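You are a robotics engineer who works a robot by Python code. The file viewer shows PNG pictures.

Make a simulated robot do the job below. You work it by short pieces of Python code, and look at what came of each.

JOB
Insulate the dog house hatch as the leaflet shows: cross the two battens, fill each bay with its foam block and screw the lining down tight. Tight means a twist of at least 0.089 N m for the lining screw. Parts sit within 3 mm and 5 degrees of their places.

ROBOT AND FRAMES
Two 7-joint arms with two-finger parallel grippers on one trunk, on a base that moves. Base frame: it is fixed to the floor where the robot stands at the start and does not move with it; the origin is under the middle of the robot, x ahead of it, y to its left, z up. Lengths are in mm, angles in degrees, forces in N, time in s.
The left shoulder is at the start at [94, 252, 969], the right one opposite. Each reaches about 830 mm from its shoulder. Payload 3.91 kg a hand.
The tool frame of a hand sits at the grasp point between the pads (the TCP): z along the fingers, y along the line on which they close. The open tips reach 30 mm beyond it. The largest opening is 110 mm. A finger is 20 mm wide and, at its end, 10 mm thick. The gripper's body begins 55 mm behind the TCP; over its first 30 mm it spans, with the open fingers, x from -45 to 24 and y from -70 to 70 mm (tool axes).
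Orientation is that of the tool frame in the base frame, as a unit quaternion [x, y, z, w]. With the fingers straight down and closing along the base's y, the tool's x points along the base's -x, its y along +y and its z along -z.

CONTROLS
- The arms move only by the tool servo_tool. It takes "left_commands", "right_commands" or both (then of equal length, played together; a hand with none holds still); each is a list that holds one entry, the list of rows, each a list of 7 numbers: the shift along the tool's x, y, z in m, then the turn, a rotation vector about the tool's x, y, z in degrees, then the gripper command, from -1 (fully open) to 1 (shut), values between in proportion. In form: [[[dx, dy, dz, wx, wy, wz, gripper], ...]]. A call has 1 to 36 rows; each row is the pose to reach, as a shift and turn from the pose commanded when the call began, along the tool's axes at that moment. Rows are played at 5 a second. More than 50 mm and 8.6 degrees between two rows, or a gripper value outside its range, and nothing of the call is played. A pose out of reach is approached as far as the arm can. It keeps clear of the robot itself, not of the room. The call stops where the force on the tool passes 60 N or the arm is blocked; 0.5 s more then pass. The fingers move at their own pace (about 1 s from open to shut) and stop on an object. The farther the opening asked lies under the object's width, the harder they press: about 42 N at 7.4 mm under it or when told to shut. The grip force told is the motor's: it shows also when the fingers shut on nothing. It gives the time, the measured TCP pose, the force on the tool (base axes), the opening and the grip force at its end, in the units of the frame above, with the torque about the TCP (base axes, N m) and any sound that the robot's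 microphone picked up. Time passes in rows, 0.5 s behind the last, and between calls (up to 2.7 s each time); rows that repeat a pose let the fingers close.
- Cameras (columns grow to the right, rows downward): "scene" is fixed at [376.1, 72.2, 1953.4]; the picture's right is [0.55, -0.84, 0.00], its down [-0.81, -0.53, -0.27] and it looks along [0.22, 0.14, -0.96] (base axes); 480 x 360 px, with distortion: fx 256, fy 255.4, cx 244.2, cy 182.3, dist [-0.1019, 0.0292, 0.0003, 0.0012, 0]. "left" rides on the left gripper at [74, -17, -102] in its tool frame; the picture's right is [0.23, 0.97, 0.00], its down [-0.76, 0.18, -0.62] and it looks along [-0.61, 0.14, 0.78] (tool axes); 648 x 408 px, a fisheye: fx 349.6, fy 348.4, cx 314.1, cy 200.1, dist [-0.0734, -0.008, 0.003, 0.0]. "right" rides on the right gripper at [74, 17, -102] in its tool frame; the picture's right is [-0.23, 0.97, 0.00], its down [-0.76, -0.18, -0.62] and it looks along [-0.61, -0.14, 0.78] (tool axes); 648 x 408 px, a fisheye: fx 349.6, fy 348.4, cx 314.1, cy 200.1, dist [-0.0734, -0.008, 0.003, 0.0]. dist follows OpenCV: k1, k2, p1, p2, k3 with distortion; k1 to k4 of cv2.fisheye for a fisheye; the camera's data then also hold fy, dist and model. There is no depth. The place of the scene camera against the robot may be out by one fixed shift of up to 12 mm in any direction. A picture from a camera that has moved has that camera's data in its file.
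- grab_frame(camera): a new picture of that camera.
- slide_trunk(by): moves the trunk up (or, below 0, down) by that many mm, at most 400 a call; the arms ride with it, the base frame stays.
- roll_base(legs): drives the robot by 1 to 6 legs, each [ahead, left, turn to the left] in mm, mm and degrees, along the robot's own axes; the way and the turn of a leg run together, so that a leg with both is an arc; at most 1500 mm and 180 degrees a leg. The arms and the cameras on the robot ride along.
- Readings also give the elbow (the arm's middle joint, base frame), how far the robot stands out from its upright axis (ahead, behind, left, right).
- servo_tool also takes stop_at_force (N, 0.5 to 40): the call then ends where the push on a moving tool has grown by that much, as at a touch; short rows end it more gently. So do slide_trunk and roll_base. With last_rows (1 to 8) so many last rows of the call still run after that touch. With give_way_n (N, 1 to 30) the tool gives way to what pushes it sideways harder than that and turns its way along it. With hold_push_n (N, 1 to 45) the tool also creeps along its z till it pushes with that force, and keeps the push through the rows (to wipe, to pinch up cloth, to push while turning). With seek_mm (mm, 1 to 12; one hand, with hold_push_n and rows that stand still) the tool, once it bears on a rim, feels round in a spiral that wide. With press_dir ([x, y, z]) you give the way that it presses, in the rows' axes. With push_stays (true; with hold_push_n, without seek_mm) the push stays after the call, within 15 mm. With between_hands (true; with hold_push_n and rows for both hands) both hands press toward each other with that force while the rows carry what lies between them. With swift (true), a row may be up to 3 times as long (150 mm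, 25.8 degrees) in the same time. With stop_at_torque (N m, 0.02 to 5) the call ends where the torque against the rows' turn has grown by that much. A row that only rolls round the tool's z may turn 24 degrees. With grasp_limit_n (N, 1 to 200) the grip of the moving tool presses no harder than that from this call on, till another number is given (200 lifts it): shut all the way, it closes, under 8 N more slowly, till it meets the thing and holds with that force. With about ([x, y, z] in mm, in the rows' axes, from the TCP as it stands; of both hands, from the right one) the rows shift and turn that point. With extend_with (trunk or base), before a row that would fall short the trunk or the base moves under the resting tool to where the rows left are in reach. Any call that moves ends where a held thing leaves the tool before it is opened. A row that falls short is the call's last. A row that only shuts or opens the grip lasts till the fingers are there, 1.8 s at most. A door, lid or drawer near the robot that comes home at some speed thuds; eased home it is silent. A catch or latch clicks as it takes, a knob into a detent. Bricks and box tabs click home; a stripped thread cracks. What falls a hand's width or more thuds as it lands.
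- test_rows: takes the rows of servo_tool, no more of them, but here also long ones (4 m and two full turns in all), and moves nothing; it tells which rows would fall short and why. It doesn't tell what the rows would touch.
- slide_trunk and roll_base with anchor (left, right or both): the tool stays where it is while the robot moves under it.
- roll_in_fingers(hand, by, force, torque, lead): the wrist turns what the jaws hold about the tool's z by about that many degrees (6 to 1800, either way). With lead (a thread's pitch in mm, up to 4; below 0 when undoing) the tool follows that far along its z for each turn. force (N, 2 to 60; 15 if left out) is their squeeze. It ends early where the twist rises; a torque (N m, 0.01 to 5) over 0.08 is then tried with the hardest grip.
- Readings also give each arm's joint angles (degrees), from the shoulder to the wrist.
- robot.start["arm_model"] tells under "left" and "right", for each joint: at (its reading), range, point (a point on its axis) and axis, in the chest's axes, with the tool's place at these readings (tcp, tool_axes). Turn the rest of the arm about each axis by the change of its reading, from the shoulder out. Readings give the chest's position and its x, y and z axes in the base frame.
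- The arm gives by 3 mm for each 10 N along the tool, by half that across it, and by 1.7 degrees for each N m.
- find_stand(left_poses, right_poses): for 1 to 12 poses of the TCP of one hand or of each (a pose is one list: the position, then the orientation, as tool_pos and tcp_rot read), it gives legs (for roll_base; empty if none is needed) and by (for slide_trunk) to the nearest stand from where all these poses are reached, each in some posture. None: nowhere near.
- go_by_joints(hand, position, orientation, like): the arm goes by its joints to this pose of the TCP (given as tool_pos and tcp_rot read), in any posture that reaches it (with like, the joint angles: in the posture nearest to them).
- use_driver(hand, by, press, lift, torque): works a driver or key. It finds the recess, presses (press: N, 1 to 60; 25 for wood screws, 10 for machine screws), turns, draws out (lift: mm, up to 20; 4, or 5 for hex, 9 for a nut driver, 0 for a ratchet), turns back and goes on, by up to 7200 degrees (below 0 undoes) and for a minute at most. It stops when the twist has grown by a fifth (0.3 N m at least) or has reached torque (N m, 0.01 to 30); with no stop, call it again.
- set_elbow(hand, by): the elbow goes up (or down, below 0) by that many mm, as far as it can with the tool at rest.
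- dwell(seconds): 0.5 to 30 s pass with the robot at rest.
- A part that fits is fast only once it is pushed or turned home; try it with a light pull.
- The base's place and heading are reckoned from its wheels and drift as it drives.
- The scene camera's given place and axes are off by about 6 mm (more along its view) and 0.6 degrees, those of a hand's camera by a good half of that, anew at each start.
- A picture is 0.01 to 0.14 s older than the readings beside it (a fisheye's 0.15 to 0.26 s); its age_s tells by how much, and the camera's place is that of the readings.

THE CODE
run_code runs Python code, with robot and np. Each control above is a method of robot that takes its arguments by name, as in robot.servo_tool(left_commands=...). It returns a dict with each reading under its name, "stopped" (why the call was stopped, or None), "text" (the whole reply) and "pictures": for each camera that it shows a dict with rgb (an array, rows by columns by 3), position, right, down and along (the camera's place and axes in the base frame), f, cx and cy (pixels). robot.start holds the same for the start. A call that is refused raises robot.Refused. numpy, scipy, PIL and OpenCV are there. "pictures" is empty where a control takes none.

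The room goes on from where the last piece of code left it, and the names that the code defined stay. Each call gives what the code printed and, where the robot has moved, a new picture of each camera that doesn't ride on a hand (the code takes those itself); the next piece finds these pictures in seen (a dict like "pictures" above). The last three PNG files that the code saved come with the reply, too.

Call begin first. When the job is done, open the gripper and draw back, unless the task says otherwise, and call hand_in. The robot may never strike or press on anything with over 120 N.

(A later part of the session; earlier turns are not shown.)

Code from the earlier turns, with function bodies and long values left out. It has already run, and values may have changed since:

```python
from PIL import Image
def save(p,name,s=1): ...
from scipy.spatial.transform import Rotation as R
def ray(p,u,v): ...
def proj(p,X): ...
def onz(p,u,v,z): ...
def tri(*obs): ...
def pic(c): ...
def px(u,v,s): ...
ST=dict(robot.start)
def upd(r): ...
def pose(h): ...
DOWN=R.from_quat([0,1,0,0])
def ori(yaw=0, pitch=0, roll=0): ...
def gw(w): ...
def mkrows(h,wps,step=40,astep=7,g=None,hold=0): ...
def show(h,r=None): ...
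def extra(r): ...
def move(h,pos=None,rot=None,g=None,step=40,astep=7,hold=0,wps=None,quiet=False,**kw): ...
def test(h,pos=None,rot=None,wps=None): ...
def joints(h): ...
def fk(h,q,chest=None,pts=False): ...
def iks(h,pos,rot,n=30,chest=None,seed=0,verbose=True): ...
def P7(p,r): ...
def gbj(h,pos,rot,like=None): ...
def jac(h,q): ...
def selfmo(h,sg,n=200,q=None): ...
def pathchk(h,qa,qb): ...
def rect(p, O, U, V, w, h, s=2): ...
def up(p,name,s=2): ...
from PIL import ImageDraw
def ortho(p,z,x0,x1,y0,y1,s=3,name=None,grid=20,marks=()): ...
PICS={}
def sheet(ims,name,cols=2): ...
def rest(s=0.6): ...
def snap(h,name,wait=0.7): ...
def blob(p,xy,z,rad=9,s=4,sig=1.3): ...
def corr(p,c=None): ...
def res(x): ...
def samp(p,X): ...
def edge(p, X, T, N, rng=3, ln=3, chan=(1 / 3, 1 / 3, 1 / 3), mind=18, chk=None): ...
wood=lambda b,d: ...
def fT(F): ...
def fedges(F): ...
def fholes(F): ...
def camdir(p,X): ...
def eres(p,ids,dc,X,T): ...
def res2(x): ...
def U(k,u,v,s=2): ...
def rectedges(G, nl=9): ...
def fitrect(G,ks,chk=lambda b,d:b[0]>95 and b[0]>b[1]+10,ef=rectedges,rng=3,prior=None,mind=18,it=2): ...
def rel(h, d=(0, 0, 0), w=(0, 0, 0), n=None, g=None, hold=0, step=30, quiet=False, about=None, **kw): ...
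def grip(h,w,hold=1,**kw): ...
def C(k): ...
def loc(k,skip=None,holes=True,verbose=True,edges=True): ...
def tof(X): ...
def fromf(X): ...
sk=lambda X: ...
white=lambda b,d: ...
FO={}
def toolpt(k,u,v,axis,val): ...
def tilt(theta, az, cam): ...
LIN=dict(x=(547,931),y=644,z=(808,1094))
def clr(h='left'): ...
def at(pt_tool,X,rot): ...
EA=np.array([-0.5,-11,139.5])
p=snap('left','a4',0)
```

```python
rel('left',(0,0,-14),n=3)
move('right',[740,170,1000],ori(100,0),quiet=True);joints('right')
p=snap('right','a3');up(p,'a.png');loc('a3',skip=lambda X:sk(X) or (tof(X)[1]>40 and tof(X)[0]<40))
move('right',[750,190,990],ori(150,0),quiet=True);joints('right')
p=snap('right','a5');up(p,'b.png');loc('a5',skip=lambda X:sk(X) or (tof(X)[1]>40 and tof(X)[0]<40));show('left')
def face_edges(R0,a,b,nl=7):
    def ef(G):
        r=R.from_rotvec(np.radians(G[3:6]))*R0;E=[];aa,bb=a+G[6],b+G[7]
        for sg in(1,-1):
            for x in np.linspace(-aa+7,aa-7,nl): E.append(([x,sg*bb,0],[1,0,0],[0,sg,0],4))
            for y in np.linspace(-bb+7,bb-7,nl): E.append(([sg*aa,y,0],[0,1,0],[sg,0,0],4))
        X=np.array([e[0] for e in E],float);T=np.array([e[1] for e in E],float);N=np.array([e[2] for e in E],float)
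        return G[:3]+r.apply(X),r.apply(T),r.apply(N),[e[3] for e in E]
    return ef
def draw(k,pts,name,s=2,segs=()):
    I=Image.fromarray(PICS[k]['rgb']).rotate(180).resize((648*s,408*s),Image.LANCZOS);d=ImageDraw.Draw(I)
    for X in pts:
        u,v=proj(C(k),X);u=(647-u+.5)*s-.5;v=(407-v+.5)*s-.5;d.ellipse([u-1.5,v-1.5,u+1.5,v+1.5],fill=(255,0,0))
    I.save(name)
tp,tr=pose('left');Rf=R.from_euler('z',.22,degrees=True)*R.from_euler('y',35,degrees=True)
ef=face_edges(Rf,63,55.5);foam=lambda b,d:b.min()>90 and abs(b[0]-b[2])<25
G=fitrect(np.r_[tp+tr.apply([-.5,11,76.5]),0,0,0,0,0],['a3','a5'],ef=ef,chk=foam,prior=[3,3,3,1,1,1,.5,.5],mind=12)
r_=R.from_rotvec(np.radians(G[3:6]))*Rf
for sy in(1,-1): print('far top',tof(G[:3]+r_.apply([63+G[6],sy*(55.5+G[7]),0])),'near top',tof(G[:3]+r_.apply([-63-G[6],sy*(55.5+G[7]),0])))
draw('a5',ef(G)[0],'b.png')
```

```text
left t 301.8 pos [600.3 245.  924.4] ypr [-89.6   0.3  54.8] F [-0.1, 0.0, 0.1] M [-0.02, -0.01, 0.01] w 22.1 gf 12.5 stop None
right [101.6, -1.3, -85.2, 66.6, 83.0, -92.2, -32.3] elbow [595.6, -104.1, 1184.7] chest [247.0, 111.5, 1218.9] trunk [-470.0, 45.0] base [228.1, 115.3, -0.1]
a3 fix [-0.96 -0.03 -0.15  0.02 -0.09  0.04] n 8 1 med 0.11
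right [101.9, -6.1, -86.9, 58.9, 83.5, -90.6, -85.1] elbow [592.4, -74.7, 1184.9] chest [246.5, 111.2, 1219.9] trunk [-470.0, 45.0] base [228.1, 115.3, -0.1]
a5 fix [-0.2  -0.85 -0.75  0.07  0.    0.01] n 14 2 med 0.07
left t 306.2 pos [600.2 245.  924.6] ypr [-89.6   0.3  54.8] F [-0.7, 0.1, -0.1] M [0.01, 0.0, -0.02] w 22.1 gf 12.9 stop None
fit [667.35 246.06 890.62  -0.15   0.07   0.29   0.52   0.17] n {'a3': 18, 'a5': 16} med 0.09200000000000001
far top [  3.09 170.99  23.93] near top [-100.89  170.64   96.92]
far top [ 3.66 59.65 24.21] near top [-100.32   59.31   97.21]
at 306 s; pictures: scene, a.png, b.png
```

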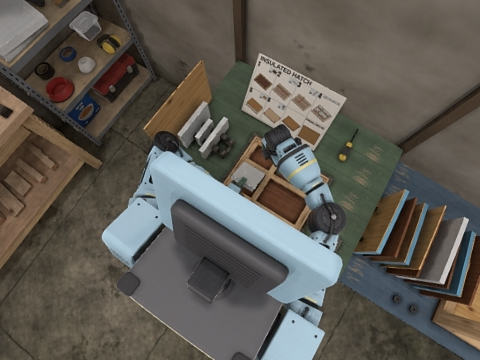

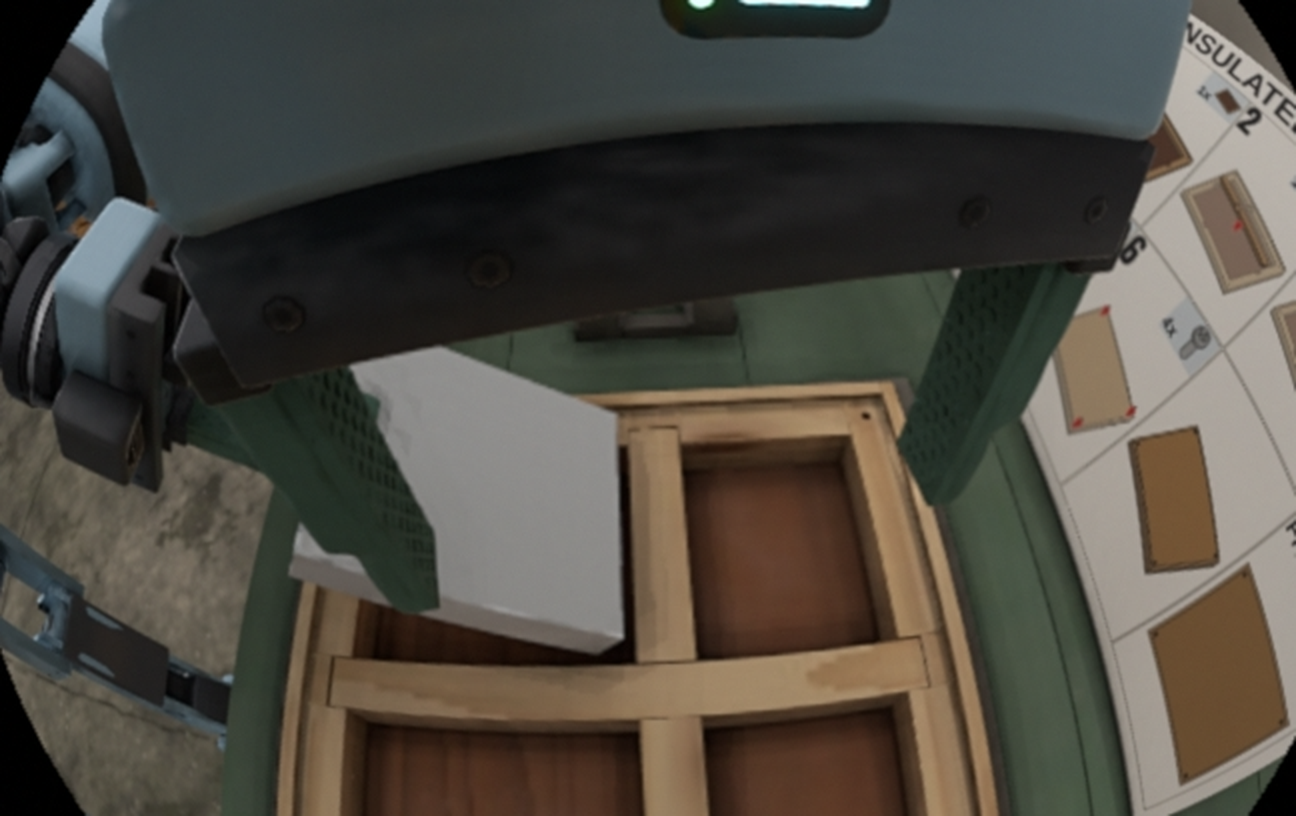

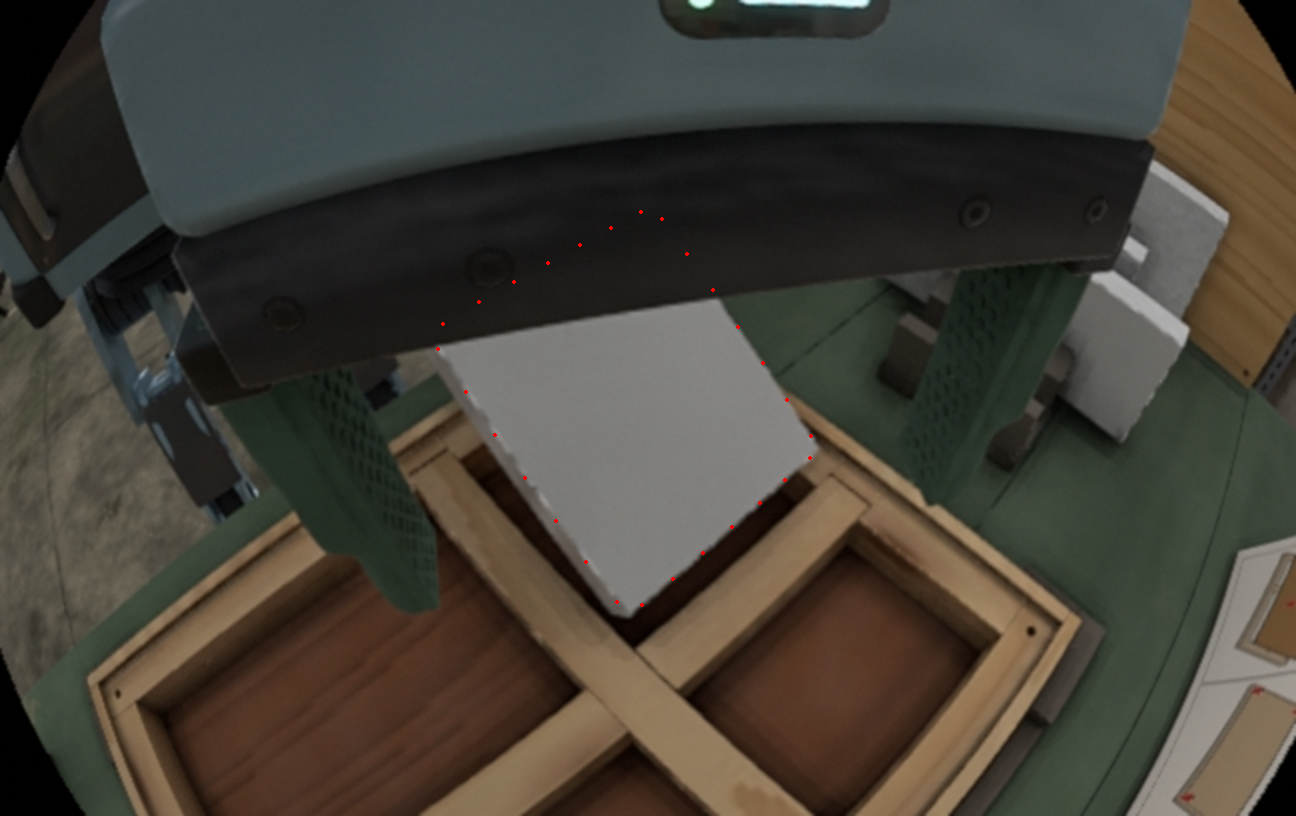

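```python
rel('left',(2.5,-1.7,0),hold=1)
rel('left',(0,0,-29),n=29,stop_at_force=2.5);clr()
p=snap('right','a6');up(p,'a.png');show('left');print(ST['left_mean force'])
```

```text
left t 306.6 pos [603.2 243.3 924.8] ypr [-89.6   0.3  54.8] F [0.4, 0.3, -0.2] M [-0.01, 0.02, -0.02] w 22.1 gf 12.3 stop None
left t 312.6 pos [602.8 242.8 896.2] ypr [-89.6   0.3  54.8] F [-0.1, -0.5, -0.8] M [0.01, 0.03, 0.01] w 22.1 gf 12.1 stop None
   clearance to lining (upper,fore,hand) [115, 115, 400] elbow [ 523.  532. 1083.] q [83.1, 34.5, -115.6, 134.7, -3.9, -99.0, 20.8]
left t 313.3 pos [602.9 242.7 896.4] ypr [-89.6   0.3  54.8] F [-0.4, -0.2, -0.3] M [0.01, 0.03, -0.01] w 22.1 gf 12.0 stop None
[0.12, -0.01, -0.25]
at 313 s; pictures: scene, a.png
```

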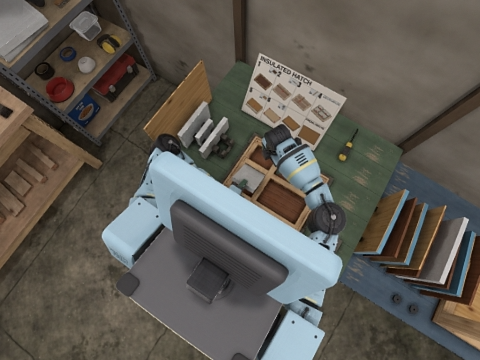

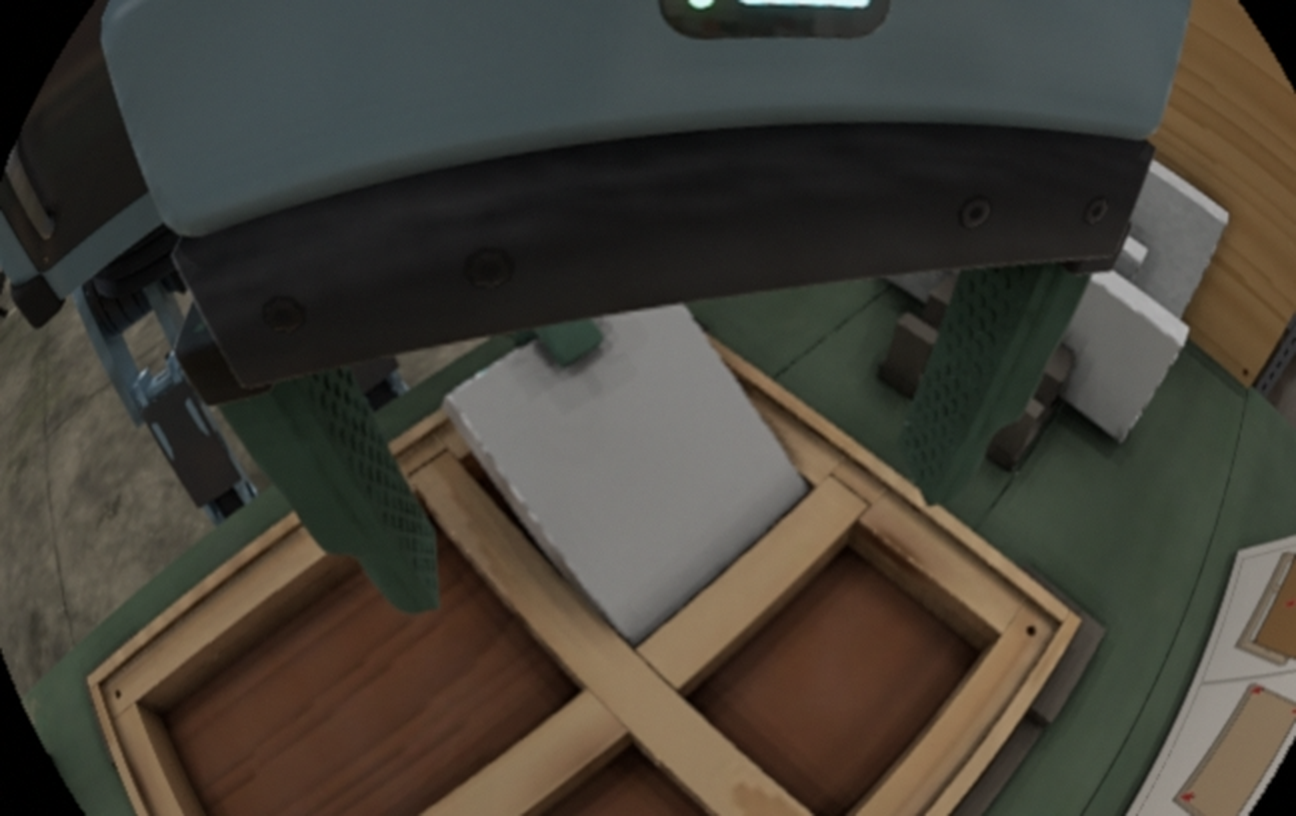

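```python
tp,tr=pose('left');piv=tp+tr.apply([0,11,139.5])
rr=R.from_euler('y',-9,degrees=True)
test('left',piv+rr.apply(tp-piv),rr*tr)
rel('left',(0.8,0,0.8),w=(0,-9,0),n=9,about=piv,stop_at_force=3);clr()
```

```text
every row is in reach
left t 315.5 pos [592.7 242.3 875.9] ypr [-89.7   0.4  63.8] F [-0.1, -0.2, -0.4] M [0.0, -0.09, 0.02] w 22.1 gf 12.2 stop None
   clearance to lining (upper,fore,hand) [126, 126, 400] elbow [ 514.  522. 1055.] q [77.9, 32.5, -120.6, 130.6, -19.2, -102.7, 23.0]
at 316 s; pictures: scene
```

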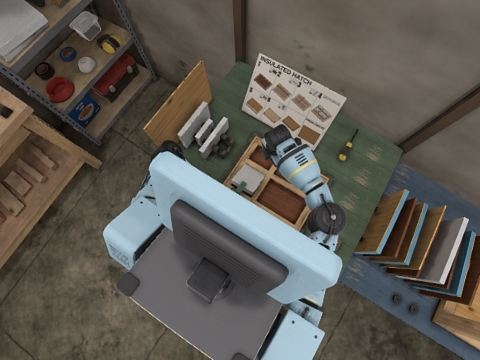

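```python
grip('left',38,hold=2)
p=snap('right','a7');up(p,'a.png')
test('left',pose('left')[0]+[-26,0,5])
rel('left',(-26,0,5),n=3,stop_at_force=5);clr()
p=snap('right','a8');up(p,'b.png');p=snap('left','a9',0);up(p,'c.png')
```

```text
left t 316.5 pos [593.4 242.5 876. ] ypr [-89.7   0.4  63.8] F [-0.1, 0.2, -0.2] M [0.0, 0.04, 0.0] w 38.2 gf 0.0 stop None
   > left_mean force: [0.02, 0.31, 0.21]
   > right_mean force: [0.32, 0.08, 0.02]
every row is in reach
left t 318.7 pos [567.8 242.  881.1] ypr [-89.7   0.4  63.8] F [0.5, 0.3, -0.1] M [-0.04, 0.03, 0.0] w 38.2 gf 0.0 stop None
   clearance to lining (upper,fore,hand) [127, 127, 400] elbow [ 494.  528. 1034.] q [72.0, 33.7, -118.0, 133.7, -24.2, -105.8, 18.7]
at 319 s; pictures: scene, a.png, b.png, c.png
```

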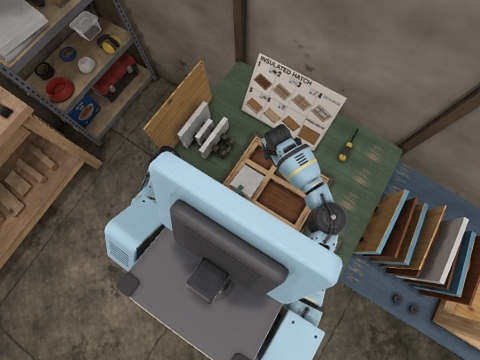

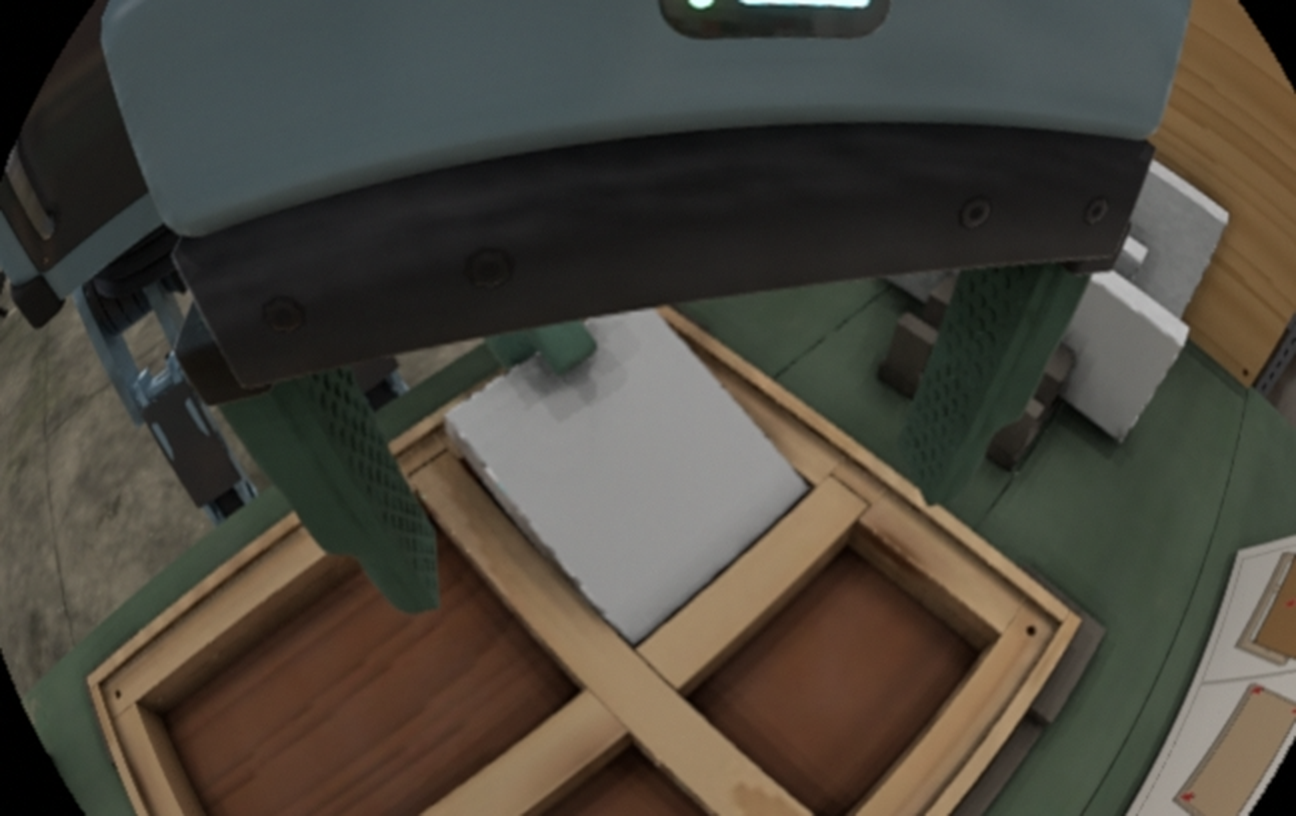

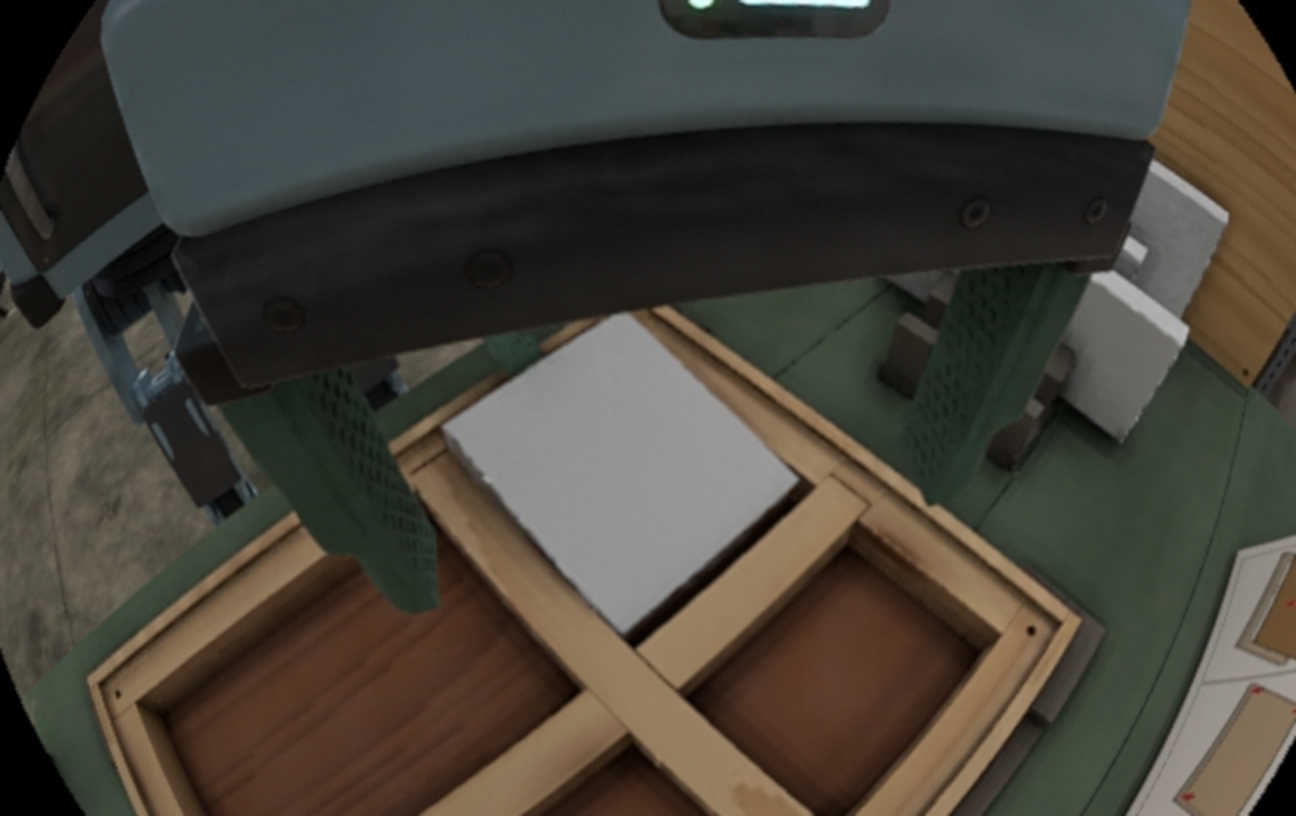

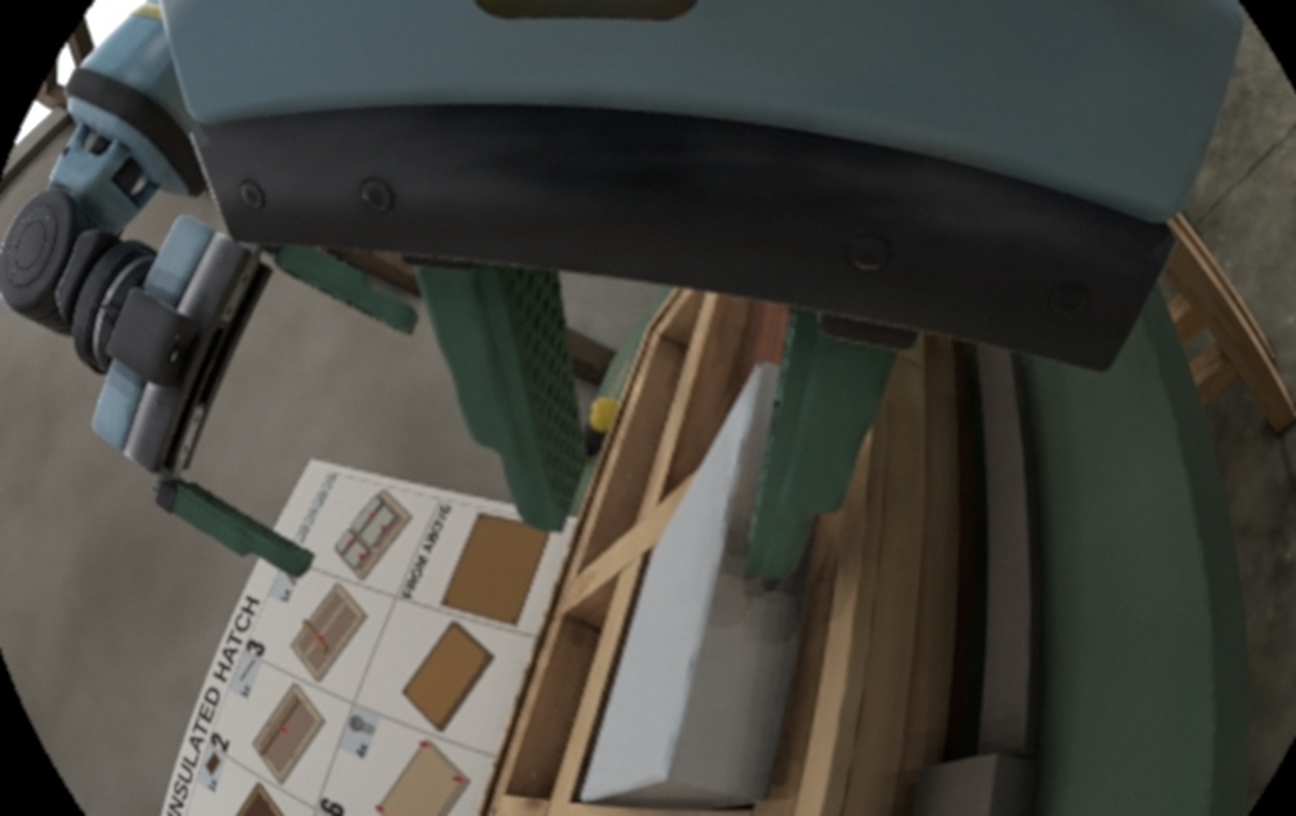

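```python
rel('left',(0,0,-4),n=2,stop_at_force=3)
rel('left',(15,0,-1.5),n=20,stop_at_force=3)
p=snap('right','a8');up(p,'b.png');p=snap('left','a9',0);up(p,'c.png');show('left')
```

```text
left t 320.2 pos [568.  242.4 876.5] ypr [-89.8   0.3  63.9] F [-0.5, 0.4, 0.5] M [-0.01, 0.03, -0.01] w 38.2 gf 0.1 stop None
left t 324.5 pos [582.9 243.3 876.3] ypr [-89.7   0.4  63.8] F [0.2, -0.2, 0.4] M [-0.02, -0.02, 0.01] w 38.2 gf 0.1 stop None
left t 325.2 pos [582.9 243.3 876.3] ypr [-89.7   0.4  63.8] F [-0.1, -0.7, 0.7] M [-0.01, -0.01, 0.02] w 38.2 gf 0.0 stop None
at 325 s; pictures: scene, b.png, c.png
```

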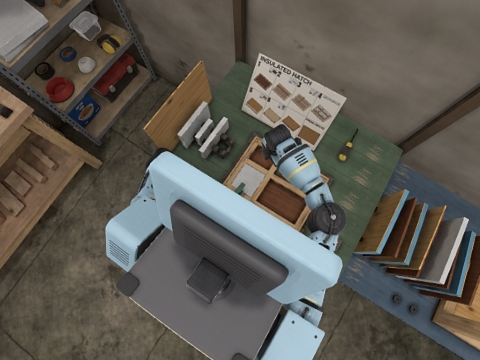

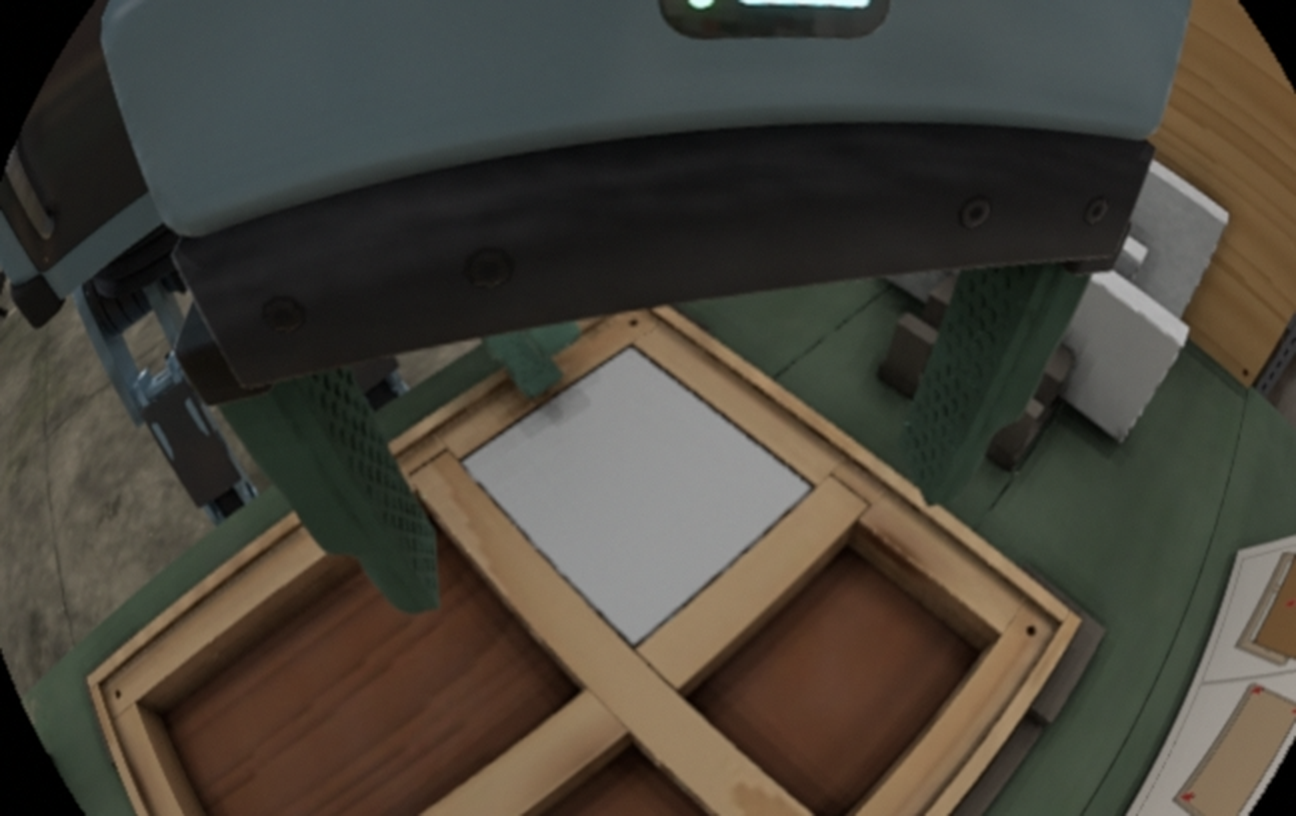

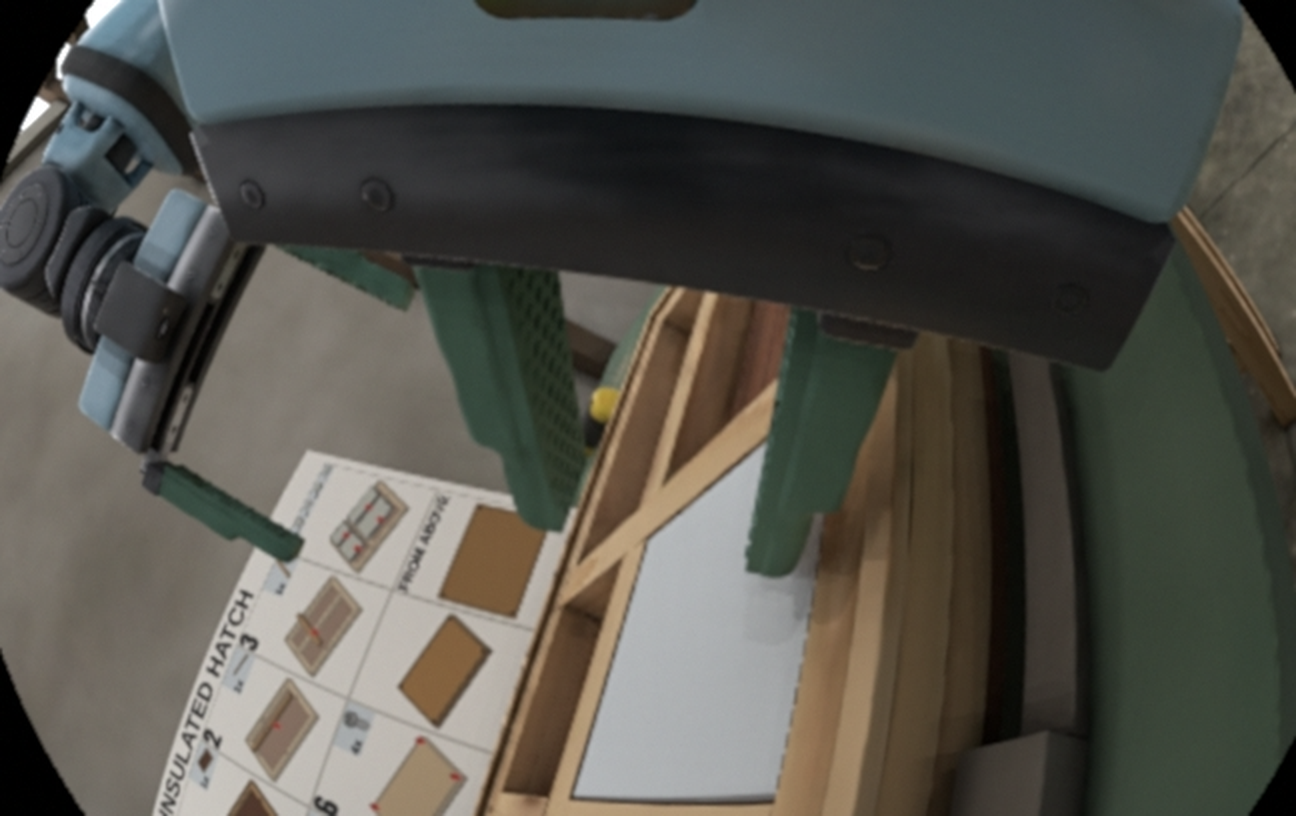

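```python
move('right',[700,-50,1080],ori(90,0),quiet=True);joints('right')
move('left',[620,245,960],tilt(40,0,1),astep=4,step=20,quiet=True);clr()
move('left',[690,260,1040],ori(-90,0),astep=5,step=20,quiet=True);clr()
move('left',[720,380,1100],ori(0,0),astep=6,quiet=True);clr()
r=upd(robot.set_elbow(hand='left',by=90));show('left');clr();extra(r)
```

```text
right [105.6, 36.9, -78.8, 102.8, 90.6, -99.9, -24.4] elbow [549.8, -314.6, 1211.4] chest [245.2, 113.3, 1219.5] trunk [-470.0, 45.0] base [228.1, 115.3, -0.1]
   clearance to lining (upper,fore,hand) [100, 100, 400] elbow [ 512.  550. 1089.] q [80.4, 39.0, -95.8, 140.0, 9.6, -99.8, 6.0]
   clearance to lining (upper,fore,hand) [138, 138, 384] elbow [ 553.  530. 1172.] q [97.4, 34.8, -74.3, 105.0, 84.9, -101.5, -21.7]
   clearance to lining (upper,fore,hand) [131, 131, 265] elbow [ 511.  591. 1209.] q [104.1, 47.8, -72.6, 99.2, 90.0, -105.1, 51.0]
left t 336.8 pos [ 720.5  379.3 1100.1] ypr [-0.   0.1  0.2] F [-0.1, -0.3, -1.8] M [0.01, 0.02, 0.0] w 38.2 gf 0.2 stop None
   clearance to lining (upper,fore,hand) [226, 226, 264] elbow [ 494.  589. 1307.] q [130.0, 47.1, -109.9, 98.8, 104.9, -85.4, 48.5]
at 337 s; pictures: scene
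```

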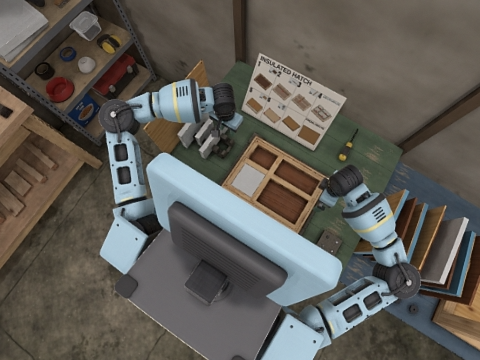

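```python
move('left',[700,484.7,1020],ori(0.2,0),g=gw(42),step=25);clr()
move('left',[700,484.7,945],ori(0.2,0),step=15);c=clr()
p=snap('left','b0');up(p,'a.png');show('left')
G=fitrect(FO['B'],['b0'],chk=foam,rng=2.5,mind=15,prior=[20,20,.01,20,.01,.01])
```

```text
left t 338.5 pos [ 699.9  486.9 1019.3] ypr [ 0.1 -0.1  0.1] F [0.3, 0.0, 0.0] M [-0.05, -0.03, 0.01] w 42.2 gf 0.0 stop None
   > left joints allow a turn about the tool's z of: [210.0, -130.0]
   clearance to lining (upper,fore,hand) [199, 160, 158] elbow [ 440.  645. 1261.] q [126.2, 62.0, -115.4, 101.8, 96.8, -80.0, 37.4]
left t 340.1 pos [699.4 483.4 944.9] ypr [ 0.5 -0.1  0.1] F [-0.6, 0.2, 0.0] M [0.0, 0.04, 0.0] w 42.2 gf 0.1 stop None
   > left joints allow a turn about the tool's z of: [210.0, -130.0]
   clearance to lining (upper,fore,hand) [170, 121, 160] elbow [ 453.  640. 1236.] q [116.9, 59.9, -117.6, 99.8, 91.9, -70.6, 38.8]
left t 340.8 pos [699.7 483.5 945.2] ypr [ 0.5 -0.1  0. ] F [-0.1, -0.5, -0.3] M [0.03, 0.03, -0.01] w 42.2 gf 0.1 stop None
fit [740.2  484.84 897.75   0.22 101.07  11.21] n {'b0': 15} med 0.144
at 341 s; pictures: scene, a.png
```

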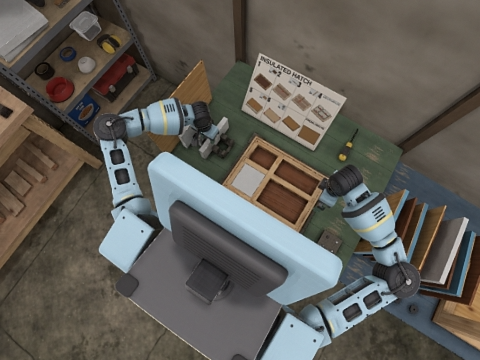

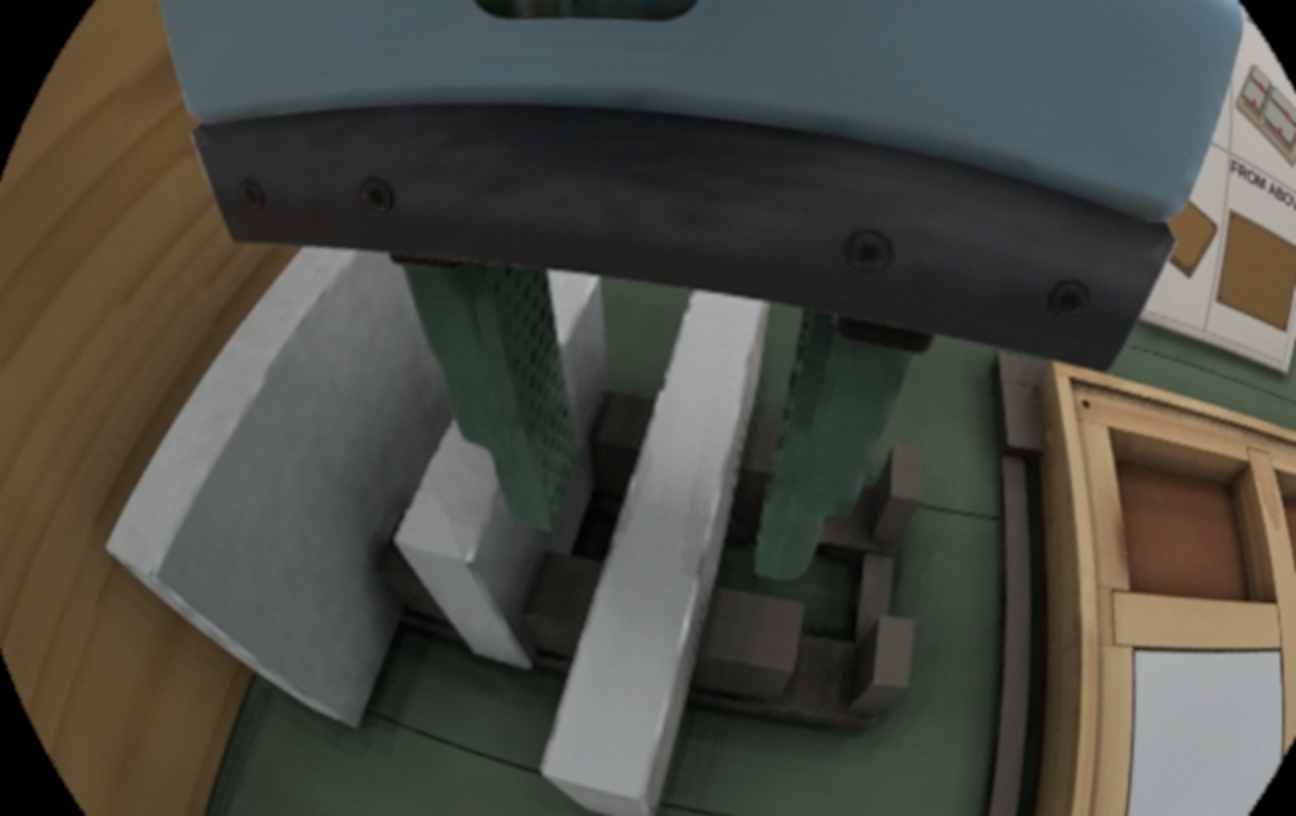

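```python
rel('left',(0,1.0,-37),w=(0,0,-0.2),n=6,stop_at_force=4);clr()
grip('left',0,hold=3,grasp_limit_n=15)
rest();show('left');tpB,trB=pose('left')
cB=trB.inv().apply(np.array([740.15,484.7,897-43])-tpB);print('block centre in left tool',cB)
rel('left',(0,0,70),n=7,stop_at_force=6);clr()
move('left',[680,400,1040],ori(0,0),step=25,quiet=True);clr()
RL=R.from_euler('x',-45,degrees=True)*DOWN
HP=np.array([720,130,980.])
move('left',at(cB,HP,RL),RL,step=25,astep=5);clr()
RR=R.from_euler('x',45,degrees=True)*DOWN
print(RL.apply([0,0,1]),RR.apply([0,0,1]))
move('right',[700,-80,1120],ori(0,0),g=gw(110),quiet=True)
move('right',at([0,0,32+60],HP,RR),RR,step=25,astep=5);joints('right')
p=snap('right','b1');up(p,'a.png');p=snap('left','b2',0);up(p,'b.png')
```

```text
left t 342.7 pos [700.6 483.5 907.7] ypr [ 0.5 -0.1  0.1] F [-0.7, 0.4, 0.4] M [-0.03, 0.0, -0.01] w 42.2 gf 0.0 stop None
   clearance to lining (upper,fore,hand) [154, 104, 159] elbow [ 461.  636. 1221.] q [112.3, 58.6, -118.0, 97.6, 89.7, -66.5, 38.8]
left t 345.0 pos [700.4 483.8 907.7] ypr [ 0.5 -0.1  0.1] F [-1.3, 0.2, -0.6] M [-0.01, 0.0, 0.01] w 22.2 gf 12.1 stop None
   > left_mean force: [-0.03, 0.0, 0.02]
   > right_mean force: [-0.17, 0.13, 0.2]
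left t 345.6 pos [700.4 483.8 907.7] ypr [ 0.5 -0.1  0.1] F [-0.9, 0.1, 0.4] M [0.0, 0.0, -0.02] w 22.2 gf 12.4 stop None
block centre in left tool [-39.86   0.47  53.62]
left t 348.8 pos [700.2 484.3 977.7] ypr [ 0.5 -0.1  0.1] F [-0.6, -0.1, 0.2] M [-0.01, 0.03, 0.0] w 22.2 gf 12.5 stop None
   clearance to lining (upper,fore,hand) [182, 137, 160] elbow [ 447.  643. 1246.] q [121.0, 61.3, -116.2, 101.3, 93.8, -75.1, 38.4]
   clearance to lining (upper,fore,hand) [198, 189, 246] elbow [ 470.  621. 1275.] q [125.8, 55.3, -111.6, 110.2, 98.1, -80.7, 52.1]
left t 352.7 pos [ 679.4  169.7 1016.5] ypr [ -0.1  -0.1 -44.6] F [0.3, 0.4, -0.3] M [0.01, 0.03, -0.01] w 22.2 gf 11.8 stop None
   > left joints allow a turn about the tool's z of: [230.0, -150.0]
   clearance to lining (upper,fore,hand) [138, 138, 347] elbow [ 531.  566. 1207.] q [107.1, 42.4, -100.5, 108.4, 112.3, -40.8, 52.2]
[ 0.   -0.71 -0.71] [ 0.    0.71 -0.71]
right t 357.9 pos [ 720.8   65.3 1045. ] ypr [ 0.1 -0.2 44.7] F [0.3, -0.6, -0.3] M [-0.02, -0.01, -0.02] w 109.9 gf 0.1 stop None
   > right joints allow a turn about the tool's z of: [120.0, -220.0]
right [87.5, 35.9, -69.0, 98.7, 100.0, -63.2, 54.8] elbow [538.9, -310.3, 1129.2] chest [247.0, 111.4, 1220.3] trunk [-470.0, 45.0] base [228.2, 115.3, -0.1]
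at 359 s; pictures: scene, a.png, b.png
```

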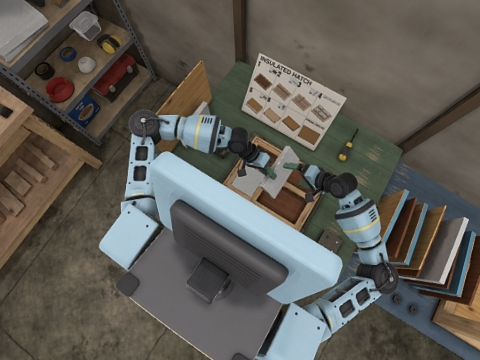

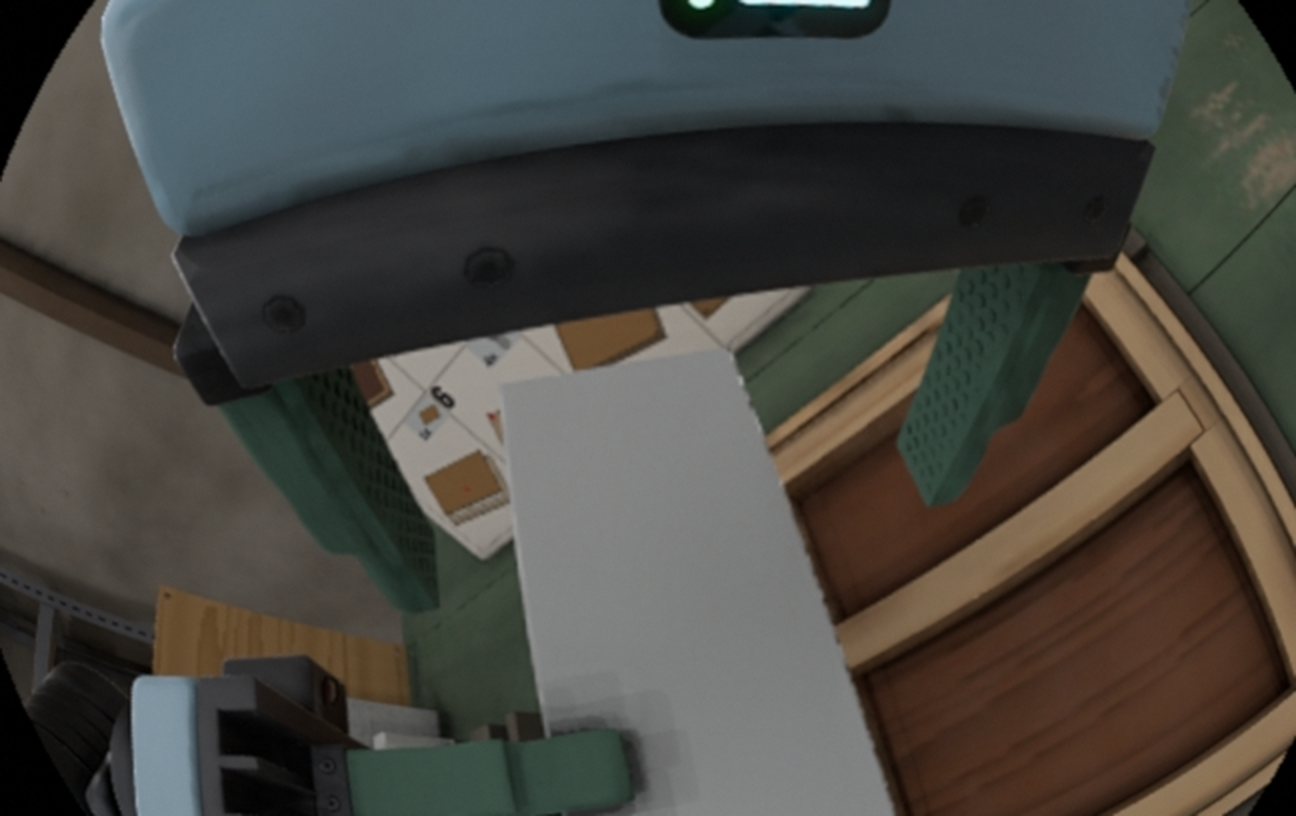

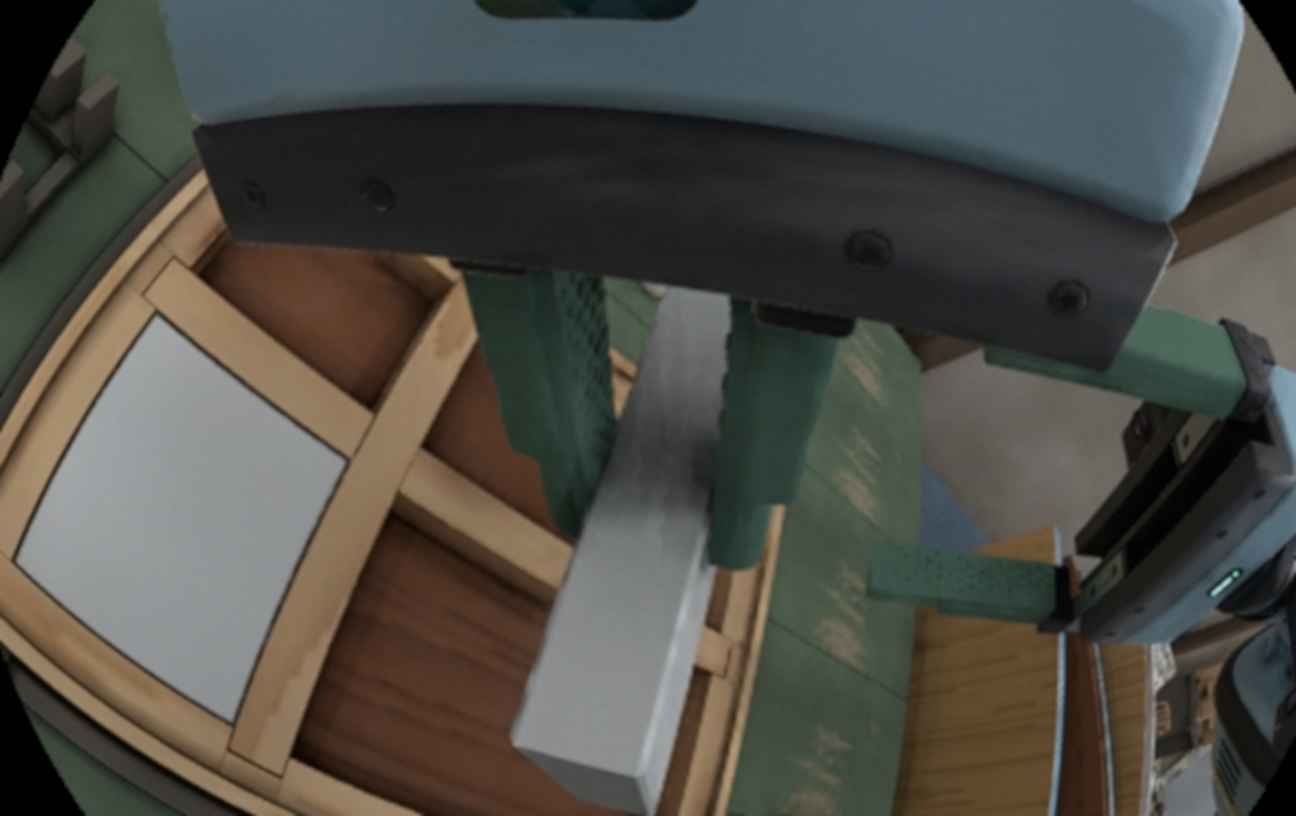

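```python
def infit(k,ctool,a,b,prior=[3,3,2,1,1,1,.5,.5],rng=3):
    p=PICS[k];tp,tr=p['tp'],p['tr'];ef=face_edges(tr,a,b)
    G=fitrect(np.r_[tp+tr.apply(ctool),0,0,0,0,0],[k],ef=ef,chk=foam,prior=prior,mind=12,rng=rng)
    print('in tool',tr.inv().apply(G[:3]-tp),tr.inv().apply(G[3:6]),G[6:]);return tr.inv().apply(G[:3]-tp),tr.inv().apply(G[3:6])
c,w=infit('b1',[0,0,81],100.5,43)
tp,tr=pose('right')
rel('right',tr.apply([0,c[1],60]),n=8,stop_at_force=3)
p=snap('right','b3');up(p,'a.png');p=snap('left','b4',0);up(p,'b.png')
c,w=infit('b3',[0,0,21],100.5,43)
```

```text
fit [720.6  124.05 987.56  -0.69  -0.61  -0.81  -0.    -0.02] n {'b1': 10} med 0.09200000000000001
in tool [ 0.15  1.41 81.87] [ 0.69 -1.    0.15] [-0.   -0.02]
right t 361.5 pos [ 720.6  108.1 1002.2] ypr [ 0.1 -0.2 44.7] F [-0.2, -0.8, -0.1] M [0.01, 0.02, 0.02] w 109.9 gf 0.0 stop None
fit [720.91 124.87 986.34   0.13  -3.16  -1.23  -0.    -0.3 ] n {'b3': 5} med 0.10400000000000001
in tool [-0.15  0.28 23.28] [-0.13 -3.11 -1.35] [-0.  -0.3]
at 362 s; pictures: scene, a.png, b.png
```

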